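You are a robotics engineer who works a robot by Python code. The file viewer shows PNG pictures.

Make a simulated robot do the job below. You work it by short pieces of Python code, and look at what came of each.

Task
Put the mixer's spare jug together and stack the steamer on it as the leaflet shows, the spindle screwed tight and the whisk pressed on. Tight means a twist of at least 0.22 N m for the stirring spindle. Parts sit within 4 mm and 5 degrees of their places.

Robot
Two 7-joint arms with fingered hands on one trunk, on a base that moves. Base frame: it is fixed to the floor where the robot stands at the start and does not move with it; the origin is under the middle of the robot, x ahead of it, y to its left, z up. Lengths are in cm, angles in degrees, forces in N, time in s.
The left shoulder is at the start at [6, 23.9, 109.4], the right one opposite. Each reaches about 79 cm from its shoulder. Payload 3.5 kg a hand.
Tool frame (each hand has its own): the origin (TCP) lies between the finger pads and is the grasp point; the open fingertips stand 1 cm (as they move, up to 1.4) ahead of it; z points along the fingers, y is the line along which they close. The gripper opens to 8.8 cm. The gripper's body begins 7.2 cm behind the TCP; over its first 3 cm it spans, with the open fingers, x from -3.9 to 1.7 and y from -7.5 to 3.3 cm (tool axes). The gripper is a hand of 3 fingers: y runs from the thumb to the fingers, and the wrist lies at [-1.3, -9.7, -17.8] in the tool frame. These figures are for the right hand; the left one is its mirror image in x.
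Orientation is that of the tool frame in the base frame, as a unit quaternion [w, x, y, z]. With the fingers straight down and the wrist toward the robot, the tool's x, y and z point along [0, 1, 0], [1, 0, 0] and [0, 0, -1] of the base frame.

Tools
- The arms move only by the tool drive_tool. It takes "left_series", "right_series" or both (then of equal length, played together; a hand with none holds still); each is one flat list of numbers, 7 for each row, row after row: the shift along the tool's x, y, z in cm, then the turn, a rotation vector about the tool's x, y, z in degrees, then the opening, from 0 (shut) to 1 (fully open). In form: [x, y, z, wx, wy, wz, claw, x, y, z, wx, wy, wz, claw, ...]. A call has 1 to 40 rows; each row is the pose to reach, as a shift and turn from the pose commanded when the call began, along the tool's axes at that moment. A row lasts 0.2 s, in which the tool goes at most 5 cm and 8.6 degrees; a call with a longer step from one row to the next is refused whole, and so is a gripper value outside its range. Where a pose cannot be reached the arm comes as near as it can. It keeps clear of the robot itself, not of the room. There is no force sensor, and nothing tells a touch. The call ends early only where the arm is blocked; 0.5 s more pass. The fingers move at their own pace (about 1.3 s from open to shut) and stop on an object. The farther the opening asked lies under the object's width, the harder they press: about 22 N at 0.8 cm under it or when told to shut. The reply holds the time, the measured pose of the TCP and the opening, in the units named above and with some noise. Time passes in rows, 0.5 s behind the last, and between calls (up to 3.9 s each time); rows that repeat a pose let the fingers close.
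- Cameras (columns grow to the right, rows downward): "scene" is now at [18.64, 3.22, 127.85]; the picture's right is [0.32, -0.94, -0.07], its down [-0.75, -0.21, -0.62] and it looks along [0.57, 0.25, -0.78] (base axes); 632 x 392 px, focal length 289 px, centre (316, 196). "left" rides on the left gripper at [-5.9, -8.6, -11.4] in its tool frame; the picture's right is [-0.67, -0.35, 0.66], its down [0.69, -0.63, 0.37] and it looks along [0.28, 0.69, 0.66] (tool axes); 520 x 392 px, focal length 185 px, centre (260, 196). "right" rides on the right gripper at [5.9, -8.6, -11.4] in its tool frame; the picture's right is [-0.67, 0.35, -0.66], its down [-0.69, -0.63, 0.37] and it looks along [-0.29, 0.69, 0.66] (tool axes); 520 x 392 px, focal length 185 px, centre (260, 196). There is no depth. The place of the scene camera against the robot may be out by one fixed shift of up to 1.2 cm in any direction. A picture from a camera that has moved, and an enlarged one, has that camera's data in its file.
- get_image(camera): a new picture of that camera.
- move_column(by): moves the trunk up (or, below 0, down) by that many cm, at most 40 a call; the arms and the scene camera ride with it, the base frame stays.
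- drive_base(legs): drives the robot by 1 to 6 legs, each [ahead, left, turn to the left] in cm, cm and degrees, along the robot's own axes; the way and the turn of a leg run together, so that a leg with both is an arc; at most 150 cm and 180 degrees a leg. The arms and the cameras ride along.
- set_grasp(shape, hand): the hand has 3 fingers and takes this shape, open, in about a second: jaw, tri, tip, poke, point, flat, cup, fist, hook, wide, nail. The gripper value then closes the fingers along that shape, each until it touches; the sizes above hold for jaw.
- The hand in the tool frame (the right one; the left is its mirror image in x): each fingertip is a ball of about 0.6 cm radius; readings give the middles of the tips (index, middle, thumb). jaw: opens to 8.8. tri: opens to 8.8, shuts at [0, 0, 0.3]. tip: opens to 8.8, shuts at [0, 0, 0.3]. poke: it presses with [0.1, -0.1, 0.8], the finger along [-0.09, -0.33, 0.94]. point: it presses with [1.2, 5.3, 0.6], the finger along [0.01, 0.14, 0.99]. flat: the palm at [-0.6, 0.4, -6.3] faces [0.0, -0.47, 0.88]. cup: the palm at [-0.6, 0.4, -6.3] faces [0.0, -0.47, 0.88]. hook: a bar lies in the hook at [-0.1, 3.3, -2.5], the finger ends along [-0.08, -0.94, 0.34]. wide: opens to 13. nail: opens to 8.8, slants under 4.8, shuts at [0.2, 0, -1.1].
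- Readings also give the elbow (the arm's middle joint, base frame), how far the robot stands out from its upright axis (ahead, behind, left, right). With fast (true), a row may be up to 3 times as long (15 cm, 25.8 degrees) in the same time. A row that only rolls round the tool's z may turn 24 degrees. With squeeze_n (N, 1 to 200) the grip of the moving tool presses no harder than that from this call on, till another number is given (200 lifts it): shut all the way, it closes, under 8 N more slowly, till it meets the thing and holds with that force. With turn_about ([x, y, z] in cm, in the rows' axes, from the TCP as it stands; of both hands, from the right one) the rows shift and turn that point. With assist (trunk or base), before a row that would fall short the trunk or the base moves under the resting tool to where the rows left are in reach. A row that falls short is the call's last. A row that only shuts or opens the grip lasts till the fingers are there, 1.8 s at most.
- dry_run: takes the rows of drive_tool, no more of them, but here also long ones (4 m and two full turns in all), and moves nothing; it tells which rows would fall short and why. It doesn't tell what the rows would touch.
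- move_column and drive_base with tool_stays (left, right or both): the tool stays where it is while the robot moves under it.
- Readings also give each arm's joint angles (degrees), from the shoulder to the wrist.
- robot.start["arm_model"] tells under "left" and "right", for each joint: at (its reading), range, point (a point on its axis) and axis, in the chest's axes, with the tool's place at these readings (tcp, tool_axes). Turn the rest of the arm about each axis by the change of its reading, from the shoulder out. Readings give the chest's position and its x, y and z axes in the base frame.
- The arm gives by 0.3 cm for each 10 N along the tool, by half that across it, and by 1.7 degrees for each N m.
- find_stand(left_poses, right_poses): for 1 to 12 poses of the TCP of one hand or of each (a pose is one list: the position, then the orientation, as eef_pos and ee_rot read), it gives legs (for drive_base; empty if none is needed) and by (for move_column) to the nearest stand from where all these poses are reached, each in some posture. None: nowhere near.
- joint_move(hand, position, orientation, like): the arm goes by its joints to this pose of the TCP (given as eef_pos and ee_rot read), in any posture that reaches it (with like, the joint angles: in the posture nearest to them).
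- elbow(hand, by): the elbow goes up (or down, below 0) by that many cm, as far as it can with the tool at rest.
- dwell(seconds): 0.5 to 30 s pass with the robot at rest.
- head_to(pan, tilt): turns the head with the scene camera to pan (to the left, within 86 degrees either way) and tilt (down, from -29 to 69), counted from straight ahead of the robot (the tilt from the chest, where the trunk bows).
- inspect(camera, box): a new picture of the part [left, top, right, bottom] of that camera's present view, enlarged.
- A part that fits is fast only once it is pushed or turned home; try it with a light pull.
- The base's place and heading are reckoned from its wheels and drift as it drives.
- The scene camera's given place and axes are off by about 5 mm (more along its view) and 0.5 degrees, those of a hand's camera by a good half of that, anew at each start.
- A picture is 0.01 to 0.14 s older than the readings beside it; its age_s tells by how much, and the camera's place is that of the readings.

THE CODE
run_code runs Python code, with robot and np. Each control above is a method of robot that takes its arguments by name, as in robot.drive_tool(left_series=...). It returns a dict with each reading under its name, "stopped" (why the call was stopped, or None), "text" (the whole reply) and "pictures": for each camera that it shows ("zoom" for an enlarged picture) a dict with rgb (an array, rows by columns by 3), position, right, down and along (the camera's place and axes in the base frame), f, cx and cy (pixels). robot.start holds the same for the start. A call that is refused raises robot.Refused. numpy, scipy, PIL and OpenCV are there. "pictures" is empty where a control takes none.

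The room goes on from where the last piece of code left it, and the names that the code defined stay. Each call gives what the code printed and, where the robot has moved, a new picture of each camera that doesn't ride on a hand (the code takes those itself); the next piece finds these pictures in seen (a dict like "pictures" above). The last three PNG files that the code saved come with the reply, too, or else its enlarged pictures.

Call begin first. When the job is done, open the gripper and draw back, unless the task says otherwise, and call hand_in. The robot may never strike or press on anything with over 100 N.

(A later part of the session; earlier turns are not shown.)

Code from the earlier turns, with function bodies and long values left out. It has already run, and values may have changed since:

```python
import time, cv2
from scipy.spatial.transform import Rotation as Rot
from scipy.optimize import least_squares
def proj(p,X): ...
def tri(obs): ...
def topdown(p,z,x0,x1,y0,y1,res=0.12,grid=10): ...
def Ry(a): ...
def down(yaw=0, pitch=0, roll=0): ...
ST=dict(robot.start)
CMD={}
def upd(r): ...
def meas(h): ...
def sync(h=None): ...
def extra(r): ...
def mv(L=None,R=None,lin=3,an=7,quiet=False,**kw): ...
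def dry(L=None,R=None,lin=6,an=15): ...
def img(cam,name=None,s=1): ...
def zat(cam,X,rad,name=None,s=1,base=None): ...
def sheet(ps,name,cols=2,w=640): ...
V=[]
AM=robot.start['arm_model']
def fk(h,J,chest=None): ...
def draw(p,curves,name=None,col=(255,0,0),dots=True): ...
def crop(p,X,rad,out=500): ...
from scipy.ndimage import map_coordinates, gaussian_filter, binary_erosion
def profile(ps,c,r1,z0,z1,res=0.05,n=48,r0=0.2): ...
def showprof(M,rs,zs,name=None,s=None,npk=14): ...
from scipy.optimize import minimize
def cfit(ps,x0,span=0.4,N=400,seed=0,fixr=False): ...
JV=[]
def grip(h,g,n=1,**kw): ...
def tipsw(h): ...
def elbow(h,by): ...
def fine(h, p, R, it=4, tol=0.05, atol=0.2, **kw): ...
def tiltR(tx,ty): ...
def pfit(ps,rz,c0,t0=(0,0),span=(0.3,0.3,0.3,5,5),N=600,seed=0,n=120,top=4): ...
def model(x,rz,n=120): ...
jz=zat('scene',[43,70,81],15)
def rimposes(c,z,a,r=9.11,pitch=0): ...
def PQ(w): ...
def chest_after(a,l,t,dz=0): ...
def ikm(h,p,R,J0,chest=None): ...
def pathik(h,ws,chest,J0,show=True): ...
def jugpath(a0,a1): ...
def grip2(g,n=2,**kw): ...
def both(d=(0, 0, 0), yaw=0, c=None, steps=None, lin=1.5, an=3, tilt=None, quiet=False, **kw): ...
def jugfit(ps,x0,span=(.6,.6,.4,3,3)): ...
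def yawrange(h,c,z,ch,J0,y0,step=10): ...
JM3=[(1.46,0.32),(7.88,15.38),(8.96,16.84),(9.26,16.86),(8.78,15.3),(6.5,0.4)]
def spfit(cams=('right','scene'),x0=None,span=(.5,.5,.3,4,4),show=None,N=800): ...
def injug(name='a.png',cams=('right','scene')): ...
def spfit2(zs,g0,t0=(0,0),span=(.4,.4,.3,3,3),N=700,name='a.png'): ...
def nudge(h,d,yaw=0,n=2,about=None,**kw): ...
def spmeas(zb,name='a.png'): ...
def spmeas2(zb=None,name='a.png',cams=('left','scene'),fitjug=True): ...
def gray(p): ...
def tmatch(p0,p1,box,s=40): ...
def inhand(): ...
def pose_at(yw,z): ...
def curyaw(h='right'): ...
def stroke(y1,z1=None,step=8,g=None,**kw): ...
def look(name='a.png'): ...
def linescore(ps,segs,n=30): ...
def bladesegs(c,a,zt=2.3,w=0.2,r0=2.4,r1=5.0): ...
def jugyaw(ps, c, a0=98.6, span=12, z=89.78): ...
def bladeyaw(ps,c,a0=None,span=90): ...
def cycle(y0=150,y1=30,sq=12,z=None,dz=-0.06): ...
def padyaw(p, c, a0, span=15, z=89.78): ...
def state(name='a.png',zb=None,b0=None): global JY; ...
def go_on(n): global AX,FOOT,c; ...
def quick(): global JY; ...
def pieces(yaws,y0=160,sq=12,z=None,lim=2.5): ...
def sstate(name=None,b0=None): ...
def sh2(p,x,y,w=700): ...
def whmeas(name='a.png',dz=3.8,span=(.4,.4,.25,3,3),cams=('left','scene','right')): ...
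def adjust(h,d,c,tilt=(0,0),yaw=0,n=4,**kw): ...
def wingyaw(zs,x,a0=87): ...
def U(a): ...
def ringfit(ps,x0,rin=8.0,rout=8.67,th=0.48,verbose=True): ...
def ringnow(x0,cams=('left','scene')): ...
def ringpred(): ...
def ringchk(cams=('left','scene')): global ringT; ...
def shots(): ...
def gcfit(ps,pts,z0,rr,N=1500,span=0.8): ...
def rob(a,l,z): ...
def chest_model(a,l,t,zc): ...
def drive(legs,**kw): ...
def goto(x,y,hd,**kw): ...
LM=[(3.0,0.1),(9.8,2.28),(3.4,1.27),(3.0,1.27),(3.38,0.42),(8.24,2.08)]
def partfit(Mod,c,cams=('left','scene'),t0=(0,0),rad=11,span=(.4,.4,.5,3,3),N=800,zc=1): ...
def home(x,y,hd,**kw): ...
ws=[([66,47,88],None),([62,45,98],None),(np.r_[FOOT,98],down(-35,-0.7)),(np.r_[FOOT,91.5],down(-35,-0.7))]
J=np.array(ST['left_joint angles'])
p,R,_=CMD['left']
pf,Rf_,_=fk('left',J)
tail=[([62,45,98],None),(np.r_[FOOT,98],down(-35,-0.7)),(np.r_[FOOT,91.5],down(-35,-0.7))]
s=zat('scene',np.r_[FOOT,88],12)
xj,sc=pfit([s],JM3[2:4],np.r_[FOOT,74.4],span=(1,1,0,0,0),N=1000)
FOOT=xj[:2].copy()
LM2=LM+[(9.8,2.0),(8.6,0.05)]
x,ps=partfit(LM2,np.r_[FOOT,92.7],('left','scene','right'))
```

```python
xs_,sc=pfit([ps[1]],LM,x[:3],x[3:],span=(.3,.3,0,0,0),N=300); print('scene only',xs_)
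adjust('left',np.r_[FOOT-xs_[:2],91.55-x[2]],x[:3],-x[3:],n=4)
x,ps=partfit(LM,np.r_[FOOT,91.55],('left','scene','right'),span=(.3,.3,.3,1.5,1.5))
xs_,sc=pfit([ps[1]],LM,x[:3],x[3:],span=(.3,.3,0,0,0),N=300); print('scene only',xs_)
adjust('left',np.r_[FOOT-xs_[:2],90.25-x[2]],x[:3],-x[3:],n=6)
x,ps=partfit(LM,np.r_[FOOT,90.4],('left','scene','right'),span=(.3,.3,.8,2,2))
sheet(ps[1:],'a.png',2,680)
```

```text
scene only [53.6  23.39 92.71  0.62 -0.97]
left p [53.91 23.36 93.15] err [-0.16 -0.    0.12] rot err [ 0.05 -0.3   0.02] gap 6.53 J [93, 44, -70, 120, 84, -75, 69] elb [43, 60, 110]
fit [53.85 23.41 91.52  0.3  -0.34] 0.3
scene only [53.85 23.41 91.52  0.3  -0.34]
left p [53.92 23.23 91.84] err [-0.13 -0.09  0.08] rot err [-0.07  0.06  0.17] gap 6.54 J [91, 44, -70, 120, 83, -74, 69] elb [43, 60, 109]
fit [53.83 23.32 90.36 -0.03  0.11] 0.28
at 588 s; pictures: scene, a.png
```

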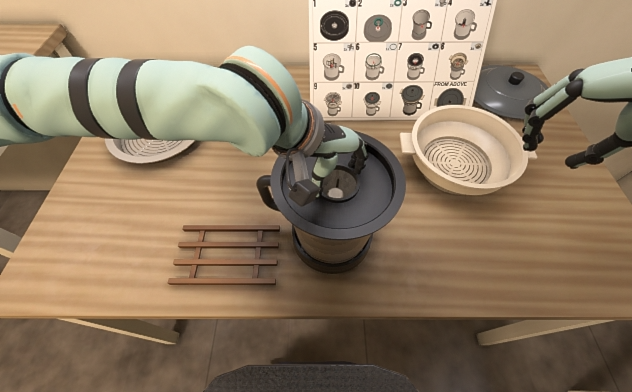

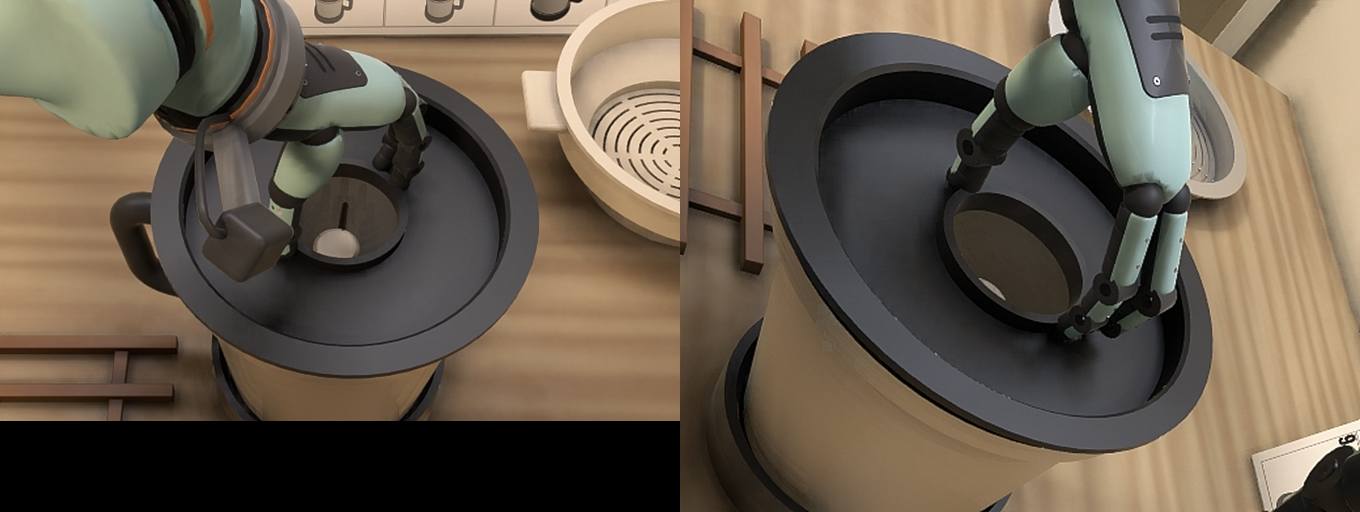

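```python
nudge('left',[0,0,-0.35],n=3)
x,ps=partfit(LM,np.r_[FOOT,90.3],('scene','right'),span=(.2,.2,.5,1,1))
nudge('left',[0,0,0.3],n=2)
grip('left',0.95,3)
nudge('left',[0,0,8],n=5)
x,ps=partfit(LM,np.r_[FOOT,90.3],('left','scene','right'),span=(.2,.2,.5,1,1)); XLID=x.copy()
mv(L=([58,45,108],down(-45),0.4))
DS0=np.array([76,-1.5]); DV=[]
def dshot(): upd(robot.dwell(seconds=0.5)); DV.append(zat('right',np.r_[DS0,76],17))
ws=[([66,-16,102],down(30,0),0.4),([72,-20,97],down(55,-10)),([66,-8,104],down(15,10))]
dry(R=ws)
for w in ws: mv(R=w); dshot()
DV.append(zat('scene',np.r_[DS0,76],14))
sheet(DV,'a.png',2,680)
```

```text
left p [53.77 23.21 91.75] err [-0.28 -0.11  0.34] rot err [-0.13 -0.09  0.17] gap 6.53 J [91, 44, -70, 120, 82, -74, 69] elb [43, 60, 110]
fit [53.78 23.35 90.34 -0.21  0.04] 0.32
left p [53.78 23.22 91.79] err [-0.27 -0.1   0.08] rot err [-0.07  0.06  0.17] gap 6.53 J [91, 44, -70, 120, 83, -74, 69] elb [43, 60, 109]
left p [53.94 23.22 99.63] err [-0.11 -0.1  -0.08] rot err [ 0.08 -0.    0.27] gap 8.07 J [101, 47, -66, 118, 97, -77, 68] elb [43, 60, 115]
fit [53.79 23.28 90.4  -0.31  0.33] 0.39
left p [ 57.81  45.08 108.24] err [-0.19  0.08  0.24] rot err [-0.15  0.06  0.18] gap 3.77 J [93, 77, -52, 108, 129, -83, 27] elb [31, 71, 117]
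9 rows: ['every row is in reach']
right p [ 66.11 -16.22 102.09] err [ 0.11 -0.22  0.09] rot err [-0.04  0.16 -0.  ] gap 3.49 J [50, 110, -36, 99, 135, -62, 3] elb [30, -29, 119]
right p [ 72.24 -19.96  97.01] err [0.24 0.04 0.01] rot err [ 0.07 -0.1  -0.16] gap 3.47 J [52, 89, -34, 65, 154, -82, -38] elb [37, -28, 111]
right p [ 65.76  -8.12 103.92] err [-0.24 -0.12 -0.08] rot err [-0.17 -0.04 -0.22] gap 3.47 J [75, 96, -44, 106, 121, -93, 54] elb [37, -27, 116]
at 602 s; pictures: scene, a.png
```

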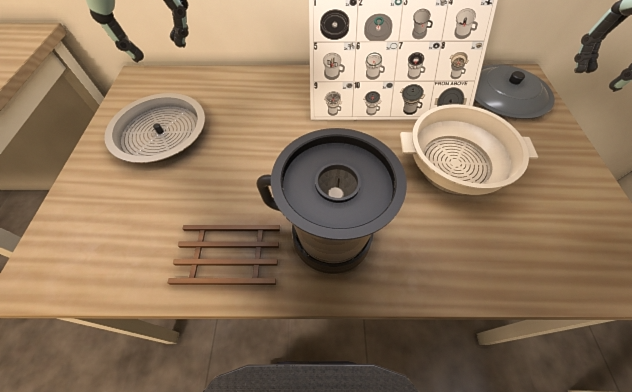

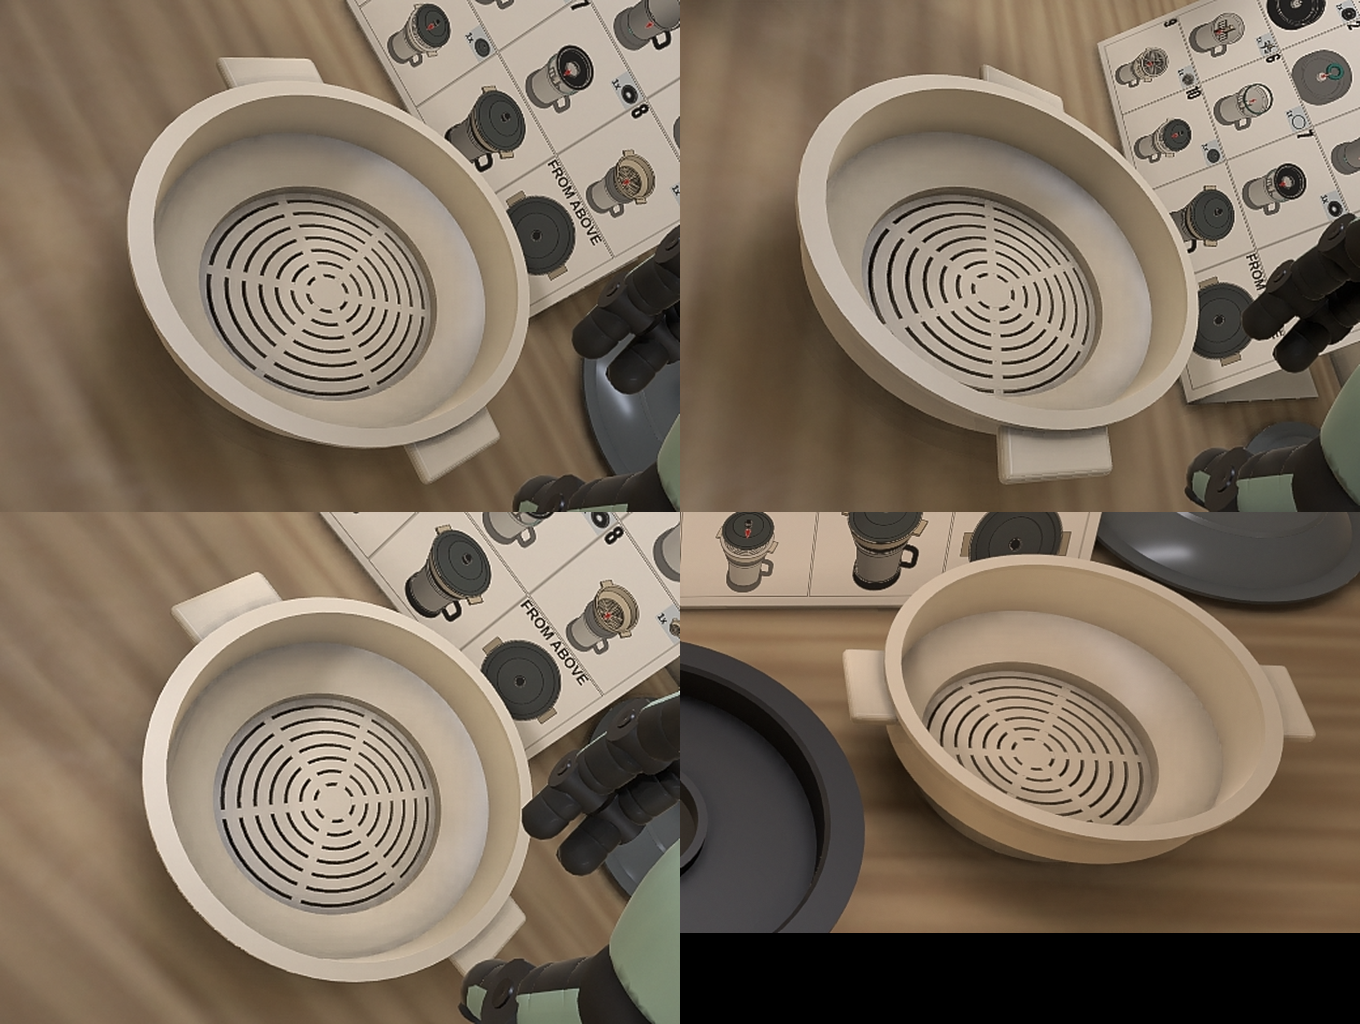

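```python
def sh3(p,x,y): return sh2(p,x%680,y%512,680)
Xd=tri([sh3(DV[0],325,294),sh3(DV[1],994,291),sh3(DV[2],333,803),sh3(DV[3],1034,753)]); print(Xd)
xd,sc=cfit(DV,[Xd[0][0],Xd[0][1],12.3,79.8],0.6,1500); print(xd,sc)
DVV=DV+[V[1],V[5],V[2],V[6],V[7]]
M,rs_,zs_=profile(DV,xd[:2],13.5,71.3,81,0.04,r0=6); A=showprof(M,rs_,zs_,None,s=3,npk=20)
print('L near',tri([sh3(DV[0],219,58),sh3(DV[1],983,65),sh3(DV[2],172,608),sh3(DV[3],851,716)]))
print('L far',tri([sh3(DV[0],311,60),sh3(DV[1],1059,97),sh3(DV[2],260,573),sh3(DV[3],844,651)]))
print('R near',tri([sh3(DV[0],427,481),sh3(DV[1],1001,477),sh3(DV[3],1313,735)]))
print('R far',tri([sh3(DV[0],498,436),sh3(DV[1],1111,467),sh3(DV[3],1290,668)]))
sheet([A,crop(V[6],[76,-1.5,76],16,720),crop(V[7],[76,-1.5,76],16,720)],'a.png',3,520)
```

```text
(array([75.28, -3.19, 73.78]), [0.11, 0.11, 0.07, 0.07])
[75.38 -3.17 11.79 80.65] 0.5222252596758805
peaks (r,z,val): [(6.16, 73.68, 0.61), (6.88, 73.64, 0.61), (6.04, 73.88, 0.55), (7.12, 73.68, 0.55), (6.08, 73.4, 0.53), (6.0, 73.56, 0.52), (11.8, 80.64, 0.51), (7.04, 73.4, 0.51), (6.96, 73.92, 0.5), (7.68, 74.56, 0.4), (10.76, 80.64, 0.39), (7.36, 74.92, 0.37), (6.4, 74.4, 0.36), (6.4, 74.8, 0.36), (6.84, 72.68, 0.33), (6.68, 72.64, 0.31), (6.6, 72.16, 0.3), (6.72, 72.0, 0.3), (6.64, 75.44, 0.3), (6.16, 75.0, 0.29)]
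L near (array([71.57, 10.51, 79.73]), [0.05, 0.07, 0.08, 0.06])
L far (array([77.1 , 10.84, 79.86]), [0.1, 0.13, 0.12, 0.08])
R near (array([ 73.57, -17.08,  79.89]), [0.04, 0.13, 0.08])
R far (array([ 78.91, -16.69,  80.33]), [0.13, 0.13, 0.15])
at 602 s; pictures: a.png
```

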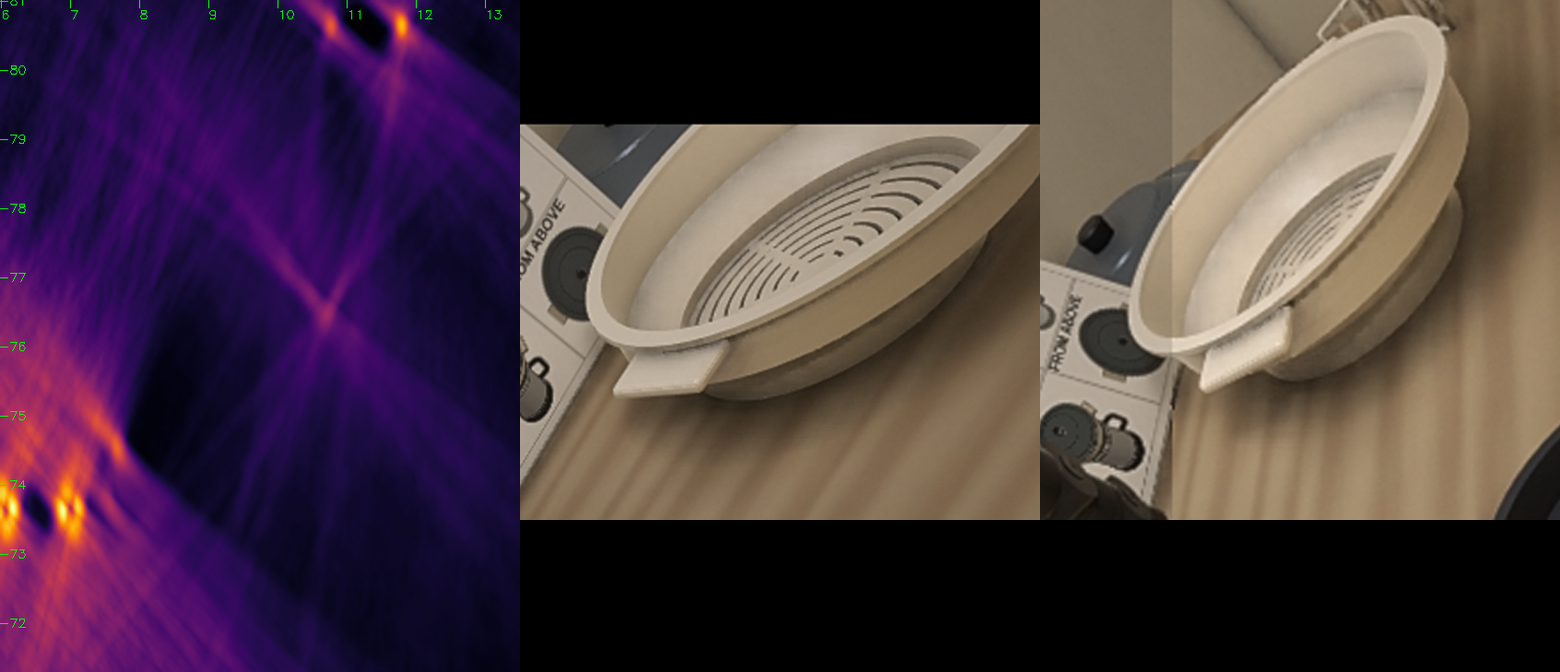

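```python
DS0=xd[:2].copy()
upd(robot.head_to(pan=-35,tilt=60)); f1=img('scene',s=2)
upd(robot.head_to(pan=0,tilt=69)); f2=img('scene',s=2)
upd(robot.head_to(pan=-15,tilt=44))
sheet([topdown(f1,0,-20,100,-90,50,0.2),topdown(f2,22,-20,100,-50,90,0.2)],'a.png',2,700)
def dishpath(a0=94,a1=90.6):
    return [rimposes(DS0,79.3,a0,12.3),rimposes(DS0,103,a0,12.3),rimposes((DS0+FOOT)/2,103,a1,12.3),rimposes(FOOT,103,a1,12.3),rimposes(FOOT,98,a1,12.3)]
for st_ in((4,-24,0,110.9),(4,-22,-10,110.9)):
    ch=chest_model(*st_); ws=dishpath(); print(st_)
    pathik('left',[w[0] for w in ws],ch,[90,30,-60,60,120,-80,0]); pathik('right',[w[1] for w in ws],ch,[70,60,-50,70,130,-80,-30])
```

```text
(4, -24, 0, 110.9)
   left [ 71.  27. -51.  60. 116. -81. -37.] e 0.00 m 48 elb [49. 32. 99.]
   left [  91.   35.  -46.   66.  135. -103.  -13.] e 0.00 m 29 elb [ 52.  33. 111.]
   left [  76.   63.  -38.   94.  149. -107.  -13.] e 0.00 m 15 elb [ 43.  46. 110.]
   left [  42.   83.   -6.  106.  163. -116.  -20.] e 0.72 m 1 elb [ 29.  52. 109.]
   left [  36.   81.   -8.  106.  158. -111.  -27.] e 0.00 m 6 elb [ 28.  52. 108.]
   right [ 58.  52. -45.  74. 125. -82. -42.] e 0.00 m 39 elb [ 53. -39. 100.]
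   right [  80.   62.  -42.   79.  145. -105.  -16.] e 0.00 m 19 elb [ 56. -40. 111.]
   right [ 82.  56. -44. 108. 127. -89.  13.] e 0.00 m 36 elb [ 57. -37. 111.]
   right [ 95.  37. -55. 114. 111. -83.  40.] e 0.00 m 30 elb [ 60. -26. 113.]
   right [ 89.  35. -59. 116. 103. -79.  39.] e 0.00 m 28 elb [ 60. -26. 109.]
(4, -22, -10, 110.9)
   left [ 64.  42. -51.  75. 115. -74. -31.] e 0.00 m 49 elb [52. 36. 99.]
   left [ 86.  51. -47.  80. 135. -96.  -8.] e 0.00 m 29 elb [ 55.  37. 111.]
   left [ 66.  78. -33. 104. 150. -98. -14.] e 0.00 m 14 elb [ 44.  49. 112.]
   left [   2.   88.   31.  113.  163. -110.  -21.] e 0.94 m 1 elb [ 29.  54. 110.]
   left [  -0.   85.   25.  113.  158. -107.  -28.] e 0.00 m 6 elb [ 28.  54. 108.]
   right [ 68.  37. -48.  57. 125. -89. -48.] e 0.00 m 39 elb [ 51. -35. 100.]
   right [  88.   46.  -44.   63.  145. -112.  -21.] e 0.00 m 19 elb [ 53. -36. 111.]
   right [ 86.  43. -46.  98. 129. -94.   7.] e 0.00 m 35 elb [ 54. -35. 110.]
   right [ 96.  27. -54. 107. 113. -85.  32.] e 0.00 m 37 elb [ 56. -26. 112.]
   right [ 90.  26. -58. 109. 106. -82.  30.] e 0.00 m 35 elb [ 56. -26. 108.]
at 606 s; pictures: scene, a.png
```

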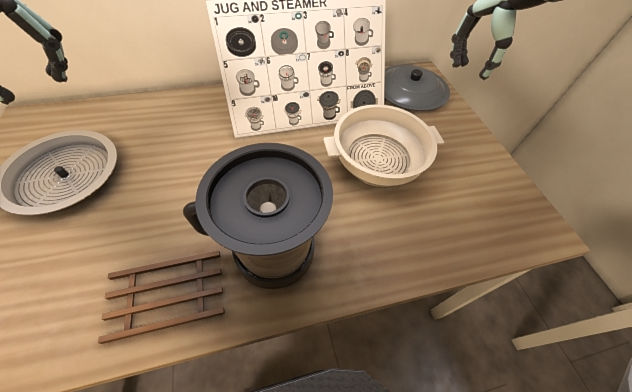

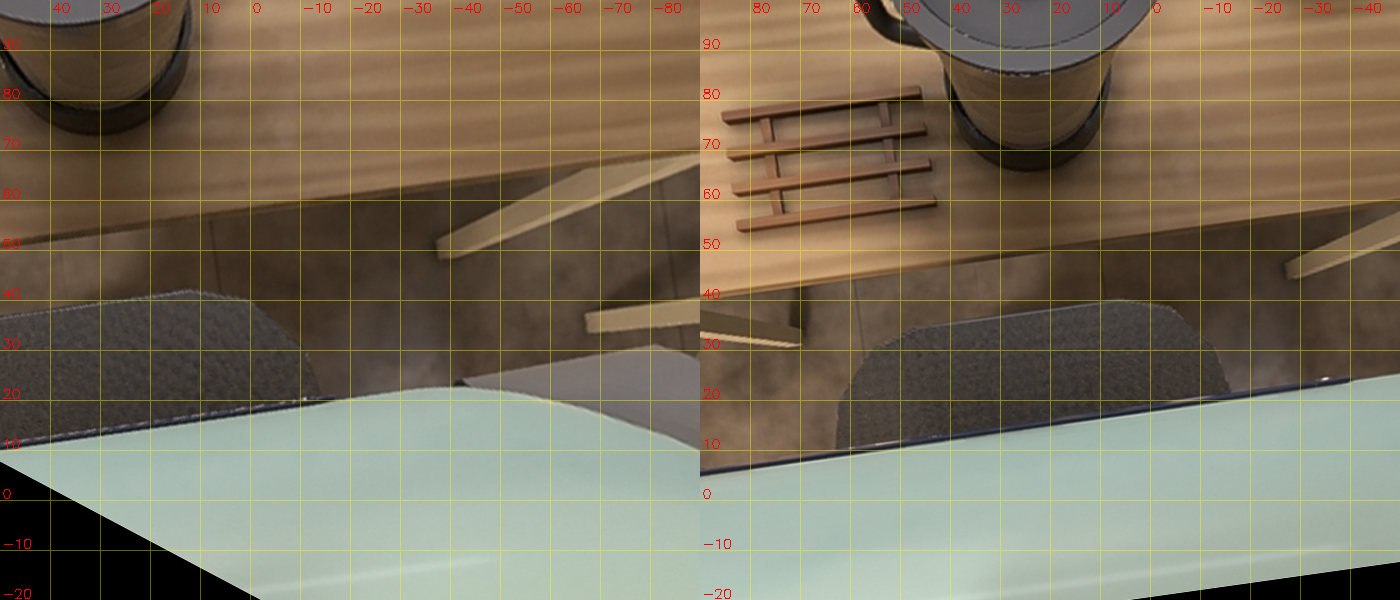

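```python
def armclear(h,J,ch,top=92.7,rad=9.9):
    pts=fk(h,J,ch)[2]; P=np.vstack([np.linspace(pts[1],pts[3],15),np.linspace(pts[3],pts[5],15)])
    dr=np.maximum(np.linalg.norm(P[:,:2]-FOOT,axis=1)-rad,0); dz=np.maximum(P[:,2]-top,0); return np.hypot(dr,dz).min()
def ike(h,p,R,J0,ch,ez):
    rg=np.array(AM[h]['range']); mid=rg.mean(1); hw=(rg[:,1]-rg[:,0])/2; J0=np.clip(J0,rg[:,0]+1.1,rg[:,1]-1.1)
    def f(J):
        q,Q,pts=fk(h,J,ch); return np.r_[q-p,Rot.from_matrix(Q@R.T).as_rotvec()*20,((J-mid)/hw)**3*0.08,(pts[3][2]-ez)*0.02]
    s=least_squares(f,J0,bounds=(rg[:,0]+1,rg[:,1]-1),max_nfev=40)
    return s.x,np.linalg.norm(s.fun[:6]),np.min(np.minimum(s.x-rg[:,0],rg[:,1]-s.x))
for st_ in((5,-24,0,117),(5,-20,-8,117)):
    ch=chest_model(*st_); print(st_)
    for k,h in enumerate(('left','right')):
        J=np.array([90,30,-60,60,120,-80,0.])
        for w,ez in zip(dishpath(),(110,119,120,120,118)):
            J,e,m=ike(h,w[k][0],w[k][1],J,ch,ez); print('  ',h,np.round(J),'e %.2f m %.0f'%(e,m),np.round(fk(h,J,ch)[2][3]),'clear %.1f'%armclear(h,J,ch))
```

```text
(5, -24, 0, 117)
   left [ 78.  24. -88.  46. 147. -60. -62.] e 0.00 m 17 [ 51.  29. 109.] clear 8.9
   left [ 90.  38. -67.  66. 141. -83. -28.] e 0.00 m 23 [ 51.  34. 119.] clear 25.9
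   left [ 80.  68. -65.  95. 148. -83. -34.] e 0.00 m 16 [ 41.  47. 120.] clear 28.1
   left [ 46.  92. -35. 106. 159. -94. -44.] e 0.00 m 5 [ 27.  52. 120.] clear 30.6
   left [ 42.  89. -37. 106. 153. -88. -50.] e 0.00 m 11 [ 27.  53. 118.] clear 26.1
   right [ 67.  51. -79.  64. 143. -61. -65.] e 0.00 m 21 [ 55. -37. 109.] clear 44.5
   right [ 79.  65. -62.  80. 146. -86. -32.] e 0.00 m 18 [ 55. -41. 119.] clear 50.3
   right [ 85.  61. -67. 109. 123. -65.  -1.] e 0.00 m 35 [ 56. -39. 120.] clear 39.3
   right [ 93.  38. -70. 115. 101. -65.  34.] e 0.00 m 29 [ 60. -27. 120.] clear 30.6
   right [ 90.  37. -76. 115.  93. -59.  34.] e 0.00 m 29 [ 60. -27. 118.] clear 26.1
(5, -20, -8, 117)
   left [ 75.  34. -87.  58. 139. -51. -55.] e 0.00 m 25 [ 54.  33. 109.] clear 9.4
   left [ 88.  47. -66.  76. 136. -78. -22.] e 0.00 m 28 [ 53.  38. 119.] clear 26.1
   left [ 74.  76. -60. 104. 144. -78. -28.] e 0.00 m 20 [ 43.  50. 120.] clear 28.2
   left [ 44. 109. -42. 116. 163. -76. -56.] e 0.02 m 1 [ 28.  55. 126.] clear 30.6
   left [ 11.  93.  -7. 115. 149. -83. -45.] e 0.00 m 15 [ 28.  56. 118.] clear 26.1
   right [ 72.  38. -82.  44. 152. -72. -72.] e 0.00 m 12 [ 53. -32. 109.] clear 43.8
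   right [ 85.  53. -64.  65. 150. -94. -38.] e 0.00 m 14 [ 52. -37. 119.] clear 49.9
   right [ 87.  55. -69. 102. 129. -68. -11.] e 0.00 m 35 [ 52. -37. 120.] clear 39.3
   right [ 94.  36. -70. 113. 107. -64.  24.] e 0.00 m 31 [ 55. -27. 120.] clear 30.6
   right [ 91.  35. -77. 113.  99. -57.  23.] e 0.00 m 31 [ 55. -27. 118.] clear 26.1
at 606 s; pictures: none, as the robot has not moved
```

```python
PT=12
def dishpath(a0=94,a1=90.6):
    return [rimposes(DS0,79.3,a0,12.3,PT),rimposes(DS0,103,a0,12.3,PT),rimposes((DS0+FOOT)/2,103,a1,12.3,PT),rimposes(FOOT,103,a1,12.3,PT),rimposes(FOOT,98,a1,12.3,PT)]
for st_ in((5,-21,0,118),):
    ch=chest_model(*st_); print(st_)
    for k,h in enumerate(('left','right')):
        J=np.array([90,30,-60,60,120,-80,0.])
        for w,ez in zip(dishpath(),(110,119,120,120,118)):
            J,e,m=ike(h,w[k][0],w[k][1],J,ch,ez); print('  ',h,np.round(J),'e %.2f m %.0f'%(e,m),np.round(fk(h,J,ch)[2][3]),'clear %.1f'%armclear(h,J,ch))
```

```text
(5, -21, 0, 118)
   left [ 79.  12. -83.  33. 131. -67. -49.] e 0.00 m 31 [ 51.  26. 109.] clear 10.3
   left [ 91.  26. -61.  58. 129. -96. -17.] e 0.00 m 35 [ 52.  31. 119.] clear 26.1
   left [ 82.  59. -63.  96. 136. -92. -18.] e 0.00 m 28 [ 44.  47. 120.] clear 28.8
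   left [ 55.  86. -40. 114. 145. -96. -28.] e 0.00 m 19 [ 30.  55. 120.] clear 30.8
   left [ 50.  84. -42. 114. 137. -90. -32.] e 0.00 m 27 [ 29.  55. 118.] clear 26.0
   right [ 65.  49. -75.  63. 127. -67. -52.] e 0.00 m 37 [ 55. -34. 110.] clear 41.1
   right [ 77.  62. -57.  78. 138. -99. -23.] e 0.00 m 26 [ 54. -37. 119.] clear 48.9
   right [ 83.  57. -63. 107. 124. -84.   8.] e 0.00 m 37 [ 56. -35. 120.] clear 38.0
   right [ 91.  36. -67. 112. 111. -83.  37.] e 0.00 m 32 [ 59. -23. 120.] clear 30.8
   right [ 88.  35. -73. 113. 103. -76.  35.] e 0.00 m 31 [ 59. -23. 118.] clear 26.0
at 606 s; pictures: none, as the robot has not moved
```

```python
mv(L=([56,48,108],down(-60,5),0.6),R=([60,-6,106],down(60,5),0.6))
r=upd(robot.move_column(by=6)); sync(); print(extra(r),ST['chest position'])
def handleyaw(ps,c,a0=90.6,span=10,show=None):
    # black handle: silhouette of the upper arm of the loop, unwrapped at its axis height
    best=[]
    def segs(a):
        u=U(a); v=U(a+90); cc=np.r_[c[:2],0]; out=[]
        return out
    A=np.arange(a0-span,a0+span,0.2); Sc=np.zeros(len(A))
    for p in ps:
        g=cv2.GaussianBlur(gray(p),(0,0),1); dark=(g<HTH*np.percentile(g,70)).astype(np.uint8); dt=cv2.distanceTransform(dark,cv2.DIST_L2,5)
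        for i,a in enumerate(A):
            P=np.r_[c[:2],0]+np.outer(np.full(12,HR),U(a))+np.outer(np.linspace(81,85.5,12),[0,0,1]); uv=proj(p,P)
            Sc[i]+=map_coordinates(dt,uv.T[::-1],order=1).mean()*np.linalg.norm(P[6]-p['position'])/p['f']
    return A[Sc.argmax()],Sc.max()/len(ps)
hs=zat('scene',np.r_[FOOT[0],FOOT[1]+11,84],7); hl=zat('left',np.r_[FOOT[0],FOOT[1]+11,84],7)
drive([[5,-21,0]])
upd(robot.head_to(pan=5,tilt=47))
DM=[(11.8,8.65),(10.76,8.65),(7.68,2.56),(6.88,1.66),(7.12,1.66),(6.16,1.66)]
xl,ps=partfit(LM,np.r_[FOOT,90.36],('scene',),span=(1,1,0,0,0)); print(xl[:2]-FOOT)
xd,ps=partfit(DM,np.r_[DS0,72],('scene',),rad=14,span=(1,1,0,0,0),zc=5); print(xd[:2]-DS0)
sheet([hs,hl],'a.png',2,600)
```

```text
left p [ 55.82  48.07 108.01] err [-0.18  0.07  0.01] rot err [-0.07  0.2  -0.31] gap 5.27 J [92, 78, -50, 103, 143, -94, 11] elb [31, 72, 117]
right p [ 59.85  -6.1  105.9 ] err [-0.15 -0.1  -0.1 ] rot err [ 0.12 -0.06  0.06] gap 5.18 J [65, 104, -35, 108, 147, -84, 0] elb [33, -28, 118]
[] [11.69, 21.28, 115.93]
[] [18.16, 0.7, 8.2]
fit [53.75 23.29 90.36  0.    0.  ] 0.43
[-0.08 -0.07]
fit [75.31 -3.21 72.    0.    0.  ] 0.5
[-0.07 -0.04]
at 613 s; pictures: scene, a.png
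```

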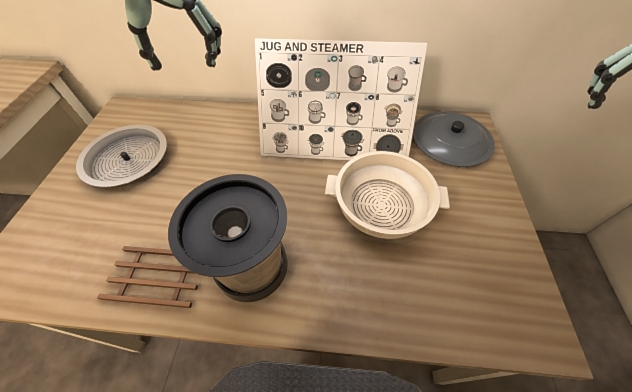

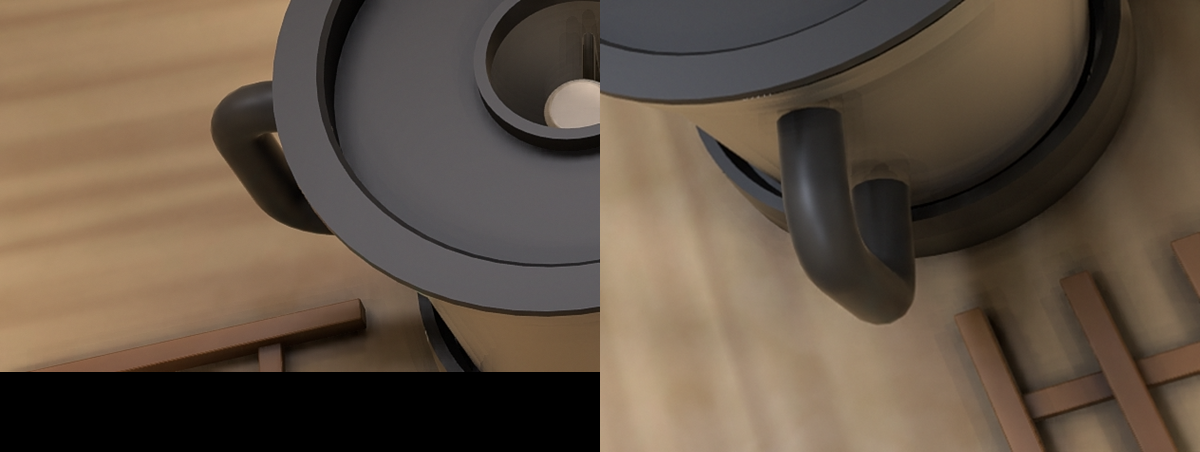

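```python
print('handle',[ (lambda X:(X,np.degrees(np.arctan2(X[0][1]-23.37,X[0][0]-53.82))))(tri([sh2(hs,*a,600),sh2(hl,*b,600)])) for a,b in(((240,112),(222,228)),((295,205),(280,290)))])
FOOT=xl[:2].copy(); DS0=xd[:2].copy()
upd(robot.set_grasp(shape='jaw',hand='right')); CMD['right']=CMD['right'][:2]+(1.0,)
w1=rimposes(DS0,100,94,12.3,PT); w2=rimposes(DS0,86,94,12.3,PT); w3=rimposes(DS0,78.85,94,12.3,PT)
dry(L=[w1[0],w3[0]],R=[w1[1],w3[1]])
mv(L=w1[0]+(0.6,),R=w1[1]+(0.6,))
def clr(top=92.7): print('clear',[round(armclear(h,ST[h+'_joint angles'],None,top),1) for h in('left','right')])
clr()
mv(L=w2[0],R=w2[1],lin=2); clr()
```

```text
handle [((array([55.1 , 35.56, 87.85]), [0.22, 0.22]), np.float64(83.99338270715378)), ((array([55.18, 35.3 , 80.59]), [0.27, 0.27]), np.float64(83.50724572015726))]
9 rows: ['every row is in reach']
left p [ 74.5    8.95 100.11] err [ 0.05 -0.11  0.11] rot err [-0.06  0.27 -0.05] gap 5.28 J [90, 26, -57, 59, 126, -99, -15] elb [52, 31, 115]
right p [ 76.38 -15.53 100.08] err [ 0.21 -0.05  0.08] rot err [ 0.17 -0.01  0.27] gap 5.69 J [71, 57, -43, 79, 133, -109, -17] elb [55, -37, 113]
clear [np.float64(22.4), np.float64(47.8)]
left p [74.75  9.31 86.07] err [0.3  0.25 0.07] rot err [-0.17  0.03  0.04] gap 5.28 J [77, 19, -58, 52, 112, -86, -29] elb [50, 30, 108]
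right p [ 76.28 -15.43  86.06] err [0.11 0.05 0.06] rot err [ 0.29 -0.12  0.28] gap 5.36 J [57, 49, -42, 75, 116, -95, -31] elb [53, -36, 105]
clear [np.float64(13.8), np.float64(42.5)]
at 619 s; pictures: scene
```

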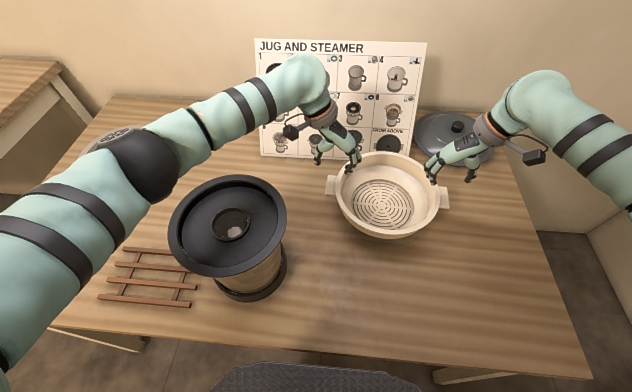

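```python
def tubescore(ps,c,x):
    a,z1,z2,r0,r1,rho=x; u=U(a); cc=np.r_[c[:2],0]; Z=np.array([0,0,1.]); tot=0
    segs=[(cc+8.6*u+z1*Z,cc+(r0-1.3)*u+z1*Z),(cc+r0*u+(z1-1.4)*Z,cc+r1*u+(z2+1.4)*Z),(cc+7.8*u+z2*Z,cc+(r1-1.3)*u+z2*Z)]
    for p in ps:
        S=[]
        for A,B in segs:
            n=np.cross(B-A,A-p['position']); n/=np.linalg.norm(n); S+=[(A+s*rho*n,B+s*rho*n) for s in(1,-1)]
        tot+=linescore([p],S,20)
    return tot/len(ps)
def tubefit(ps,c,x0,span,N=3000):
    rs=np.random.RandomState(0); x0=np.array(x0,float); span=np.array(span,float); fr=span>0
    def full(y): x=x0.copy(); x[fr]=y; return x
    f=lambda y:-tubescore(ps,c,full(y)); C=sorted([x0[fr]+rs.uniform(-1,1,fr.sum())*span[fr] for _ in range(N)],key=f)
    o=min((minimize(f,s,method='Nelder-Mead',options=dict(initial_simplex=np.vstack([s,s+np.diag(span[fr]*0.15)]))) for s in C[:5]),key=lambda o:o.fun)
    return full(o.x),-o.fun
xh,sc=tubefit([hs,hl],[53.82,23.37],[87,87.8,80.2,12.2,12,0.85],[6,1,1,.6,.6,.1]); print(xh,sc)
def hpts(c,x):
    a,z1,z2,r0,r1,rho=x; u=U(a); cc=np.r_[c[:2],0]; Z=np.array([0,0,1.])
    K=[cc+8*u+z1*Z,cc+r0*u+z1*Z,cc+r1*u+z2*Z,cc+7.3*u+z2*Z]; return np.vstack([np.linspace(K[i],K[i+1],15) for i in range(3)])
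x906=xh.copy(); x906[0]=90.6
def two(p): q=dict(p); q['rgb']=draw(p,[hpts([53.82,23.37],x906)],col=(0,200,255)); return draw(q,[hpts([53.82,23.37],xh)])
sheet([two(hs),two(hl)],'a.png',2,600)
```

```text
[81.59 87.32 79.52 12.39 12.12  0.94] 0.15914774561728767
at 619 s; pictures: a.png
```

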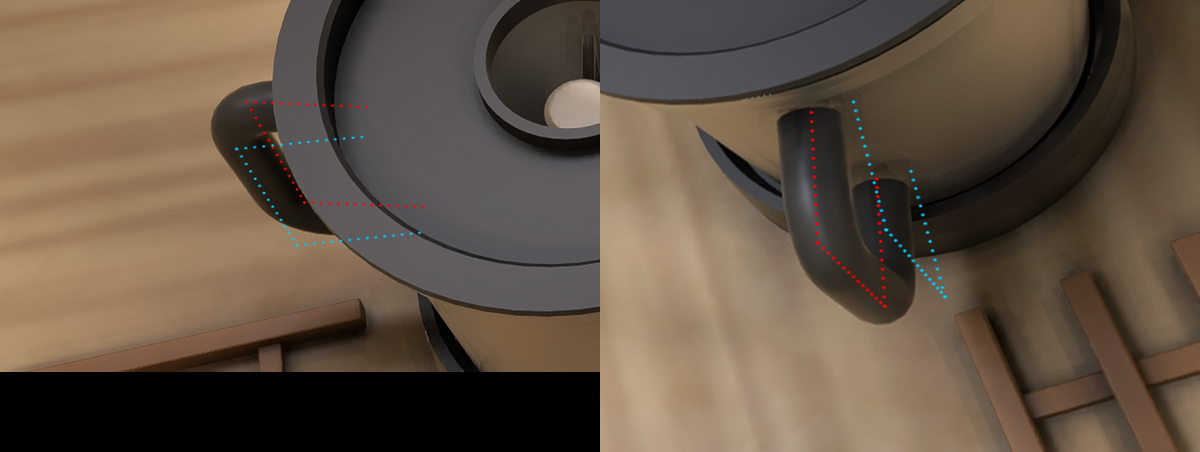

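```python
old=[jz,JV[3],JV[2],JV[0],V[0],V[10]]
xo,sc=tubefit(old,[46.06,66.63],[140,84.92,77.12,12.39,12.12,0.94],[9,0.3,0.3,.3,.3,0],N=600); print(xo,sc)
print(padyaw(JV[2],[46.06,66.63],144,15,87.36))
xh2,sc=tubefit([hs,hl],[53.82,23.37],np.r_[82,xo[1]+2.4,xo[2]+2.4,xo[3:]],[6,0,0,0,0,0],N=100); print(xh2,sc)
```

```text
[137.53  84.95  77.19  12.9   12.56   0.94] 0.2963118529379083
(np.float64(144.97500000000332), np.float32(16.998096), 2.6500000000000004)
[83.56 87.35 79.59 12.9  12.56  0.94] 0.1373375363958125
at 619 s; pictures: none, as the robot has not moved
```

```python
HY=83.1
elbow('left',3)
mv(L=w3[0],R=w3[1],lin=1.5); clr()
upd(robot.dwell(seconds=0.5))
for h in('left','right'):
    t=tipsw(h); print(h,np.linalg.norm(t[:,:2]-DS0,axis=1),t[:,2])
a=zat('left',w3[0][0],5); b=zat('right',w3[1][0],5); c_=zat('scene',w3[0][0],5); d=zat('scene',w3[1][0],5)
sheet([a,b,c_,d],'a.png',2,560)
```

```text
[]
left p [74.72  9.31 86.1 ] err [0.27 0.25 0.1 ] rot err [-0.17 -0.08  0.03] gap 5.28 J [83, 22, -72, 52, 122, -78, -32] elb [51, 30, 110]
left p [74.56  9.08 78.9 ] err [0.11 0.02 0.05] rot err [-0.17  0.03  0.04] gap 5.28 J [77, 15, -71, 40, 118, -73, -42] elb [50, 27, 106]
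right p [ 76.57 -15.47  78.83] err [ 0.4   0.01 -0.02] rot err [ 0.29 -0.12  0.28] gap 5.36 J [53, 43, -42, 65, 110, -89, -41] elb [52, -34, 102]
clear [np.float64(9.1), np.float64(41.1)]
left [ 9.14  9.32 15.6 ] [77.91 77.99 79.26]
right [ 9.19  9.36 15.61] [77.83 77.9  79.22]
at 622 s; pictures: scene, a.png
```

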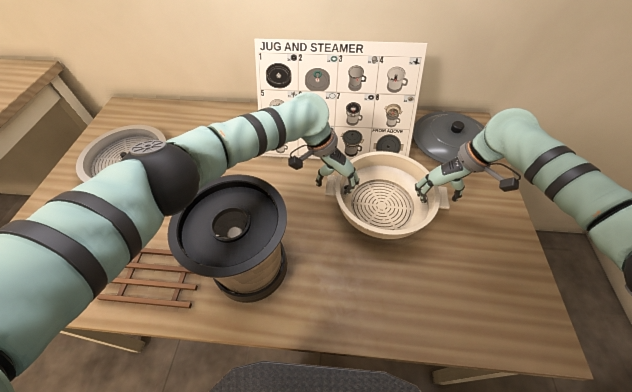

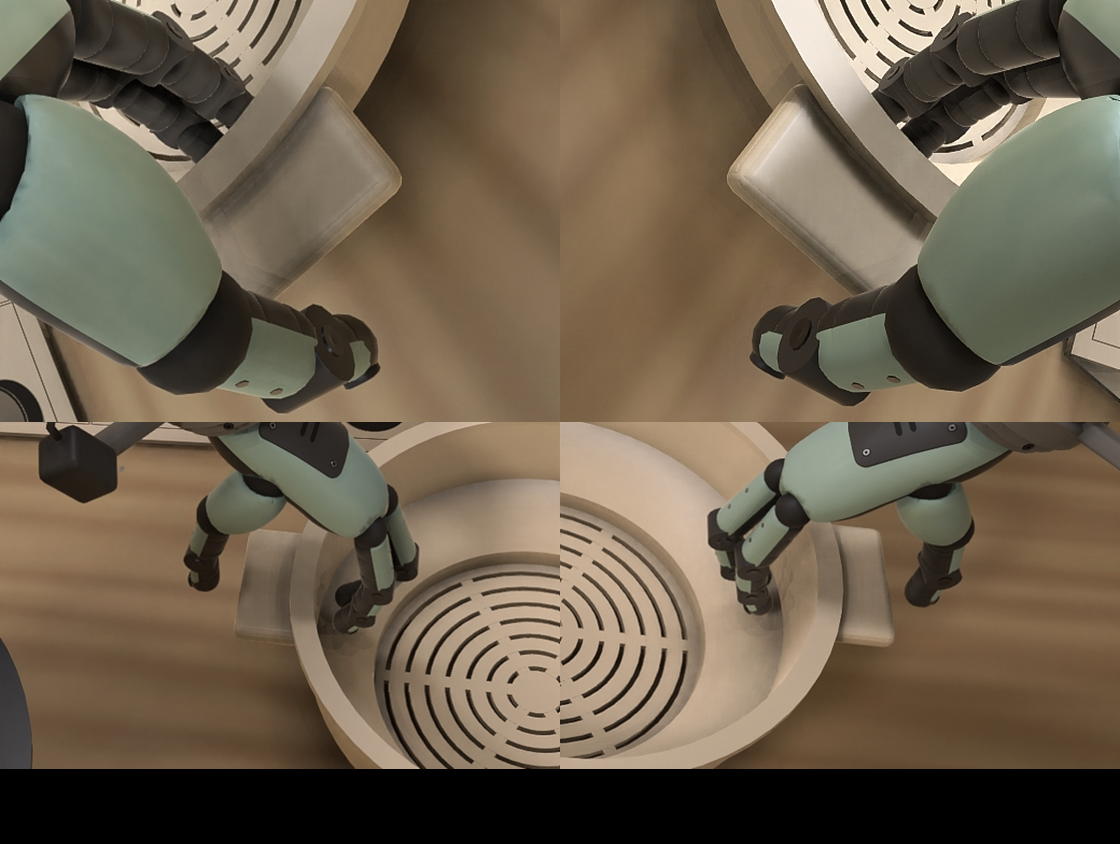

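```python
grip2(0.45,1); grip2(0.0,4,squeeze_n=6); grip2(0.0,2,squeeze_n=14)
for h in('left','right'):
    t=tipsw(h); print(h,np.linalg.norm(t[:,:2]-DS0,axis=1),t[:,2],ST[h+'_fingertips'])
both([0,0,1.5],lin=0.4)
x,ps=partfit(DM,np.r_[DS0,73.3],('scene',),rad=14,zc=5,span=(.5,.5,.6,3,3))
upd(robot.dwell(seconds=4))
x,ps=partfit(DM,x[:3],('scene',),rad=14,zc=5,span=(.3,.3,.4,2,2))
for h in('left','right'): print(ST[h+'_fingertips'])
a=zat('left',meas('left')[0],5); b=zat('right',meas('right')[0],5)
sheet([a,b,draw(ps[0],model(x,DM[:3]))],'a.png',3,520)
```

```text
left [10.34 10.2  14.33] [78.21 78.21 79.21] [[-0.49, 2.09, 0.32], [1.02, 2.28, 0.28], [-0.04, -2.02, 0.15]]
right [10.39 10.18 14.39] [78.11 78.02 79.03] [[0.51, 2.0, 0.3], [-0.89, 2.3, 0.33], [-0.02, -2.1, 0.21]]
left p [74.34  9.06 80.49] err [-0.11  0.    0.14] rot err [-0.39 -0.07 -0.2 ] gap 2.94 J [79, 17, -73, 44, 121, -73, -40] elb [51, 28, 108]
right p [ 76.18 -15.5   80.2 ] err [ 0.01 -0.02 -0.15] rot err [0.4  0.   0.27] gap 2.93 J [53, 45, -42, 68, 111, -90, -39] elb [52, -35, 102]
fit [75.15 -3.15 73.61  0.28 -0.16] 0.47
fit [75.16 -3.17 73.61  0.35 -0.13] 0.47
[[-0.49, 2.09, 0.32], [1.05, 2.25, 0.32], [-0.04, -2.13, 0.19]]
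[[0.51, 2.0, 0.3], [-0.89, 2.3, 0.33], [-0.02, -2.1, 0.21]]
at 631 s; pictures: scene, a.png
```

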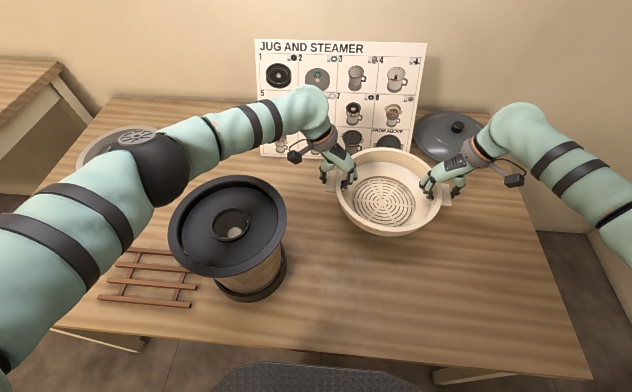

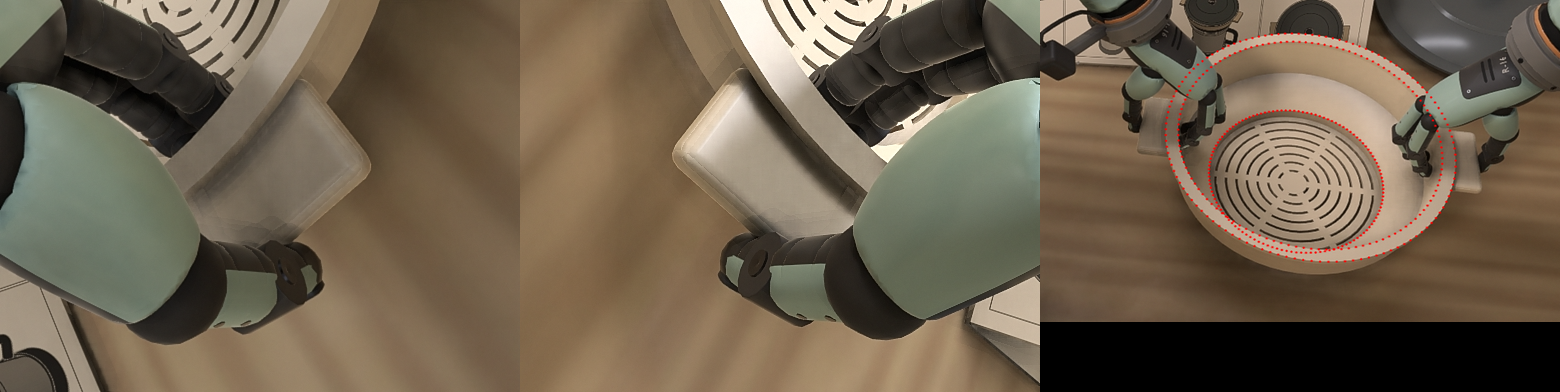

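```python
both([-3,0,22],lin=1.5)
c0=np.r_[x[:2]+[-3,0],95.6]
both(np.r_[FOOT-c0[:2],0],yaw=HY-94,c=c0,lin=1.3)
both([0,0,-2.2],lin=0.6)
upd(robot.head_to(pan=30,tilt=46))
def dishyaw(ps,x,a0):
    def segs(a):
        u=U(a); v=U(a+90); out=[]
        for s in(1,-1):
            cc=x[:3]+[0,0,7.8]
            out+=[(cc+s*11.8*u+t*2.85*v,cc+s*13.7*u+t*2.85*v) for t in(1,-1)]+[(cc+s*13.95*u-2.4*v,cc+s*13.95*u+2.4*v)]
        return out
    As=np.arange(a0-8,a0+8,0.1); sc=gaussian_filter(np.array([linescore(ps,segs(a),15) for a in As]),4); return As[sc.argmax()],sc.max()
x,ps=partfit(DM,np.r_[FOOT,93.4],('scene',),rad=15,zc=5,span=(.6,.6,.5,3,3),N=1500)
print(dishyaw(ps,x,HY))
a=zat('left',np.r_[FOOT+9*U(140)[:2],92],7); b=zat('right',np.r_[FOOT+9*U(215)[:2],92],7)
sheet([draw(ps[0],model(x,DM[:3])),a,b],'a.png',3,520)
```

```text
left p [ 71.41   9.1  102.51] err [-0.04  0.04  0.16] rot err [-0.51  0.03 -0.07] gap 2.93 J [96, 35, -70, 72, 135, -88, -14] elb [51, 34, 120]
right p [ 73.43 -15.29 102.34] err [ 0.26  0.19 -0.01] rot err [ 0.29 -0.12  0.28] gap 2.93 J [71, 62, -42, 88, 136, -108, -12] elb [53, -39, 114]
left p [ 55.25  35.55 102.53] err [-0.11  0.12  0.18] rot err [-0.6   0.19 -0.  ] gap 2.98 J [76, 88, -61, 109, 152, -96, -39] elb [31, 54, 122]
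right p [ 52.24  11.15 102.17] err [-0.16  0.14 -0.18] rot err [ 0.16 -0.02  0.21] gap 3.01 J [90, 34, -61, 116, 109, -93, 54] elb [59, -22, 116]
left p [ 55.54  35.4  100.34] err [ 0.18 -0.03  0.19] rot err [-0.16 -0.08  0.09] gap 2.8 J [73, 86, -61, 109, 148, -92, -40] elb [31, 54, 120]
right p [52.41 10.94 99.97] err [ 0.01 -0.07 -0.18] rot err [ 0.15 -0.03  0.1 ] gap 3.01 J [87, 33, -62, 117, 105, -92, 53] elb [59, -23, 115]
fit [53.94 23.24 93.32  0.12 -0.48] 0.51
(np.float64(80.69999999999968), np.float64(0.15593746312474654))
at 643 s; pictures: scene, a.png
```

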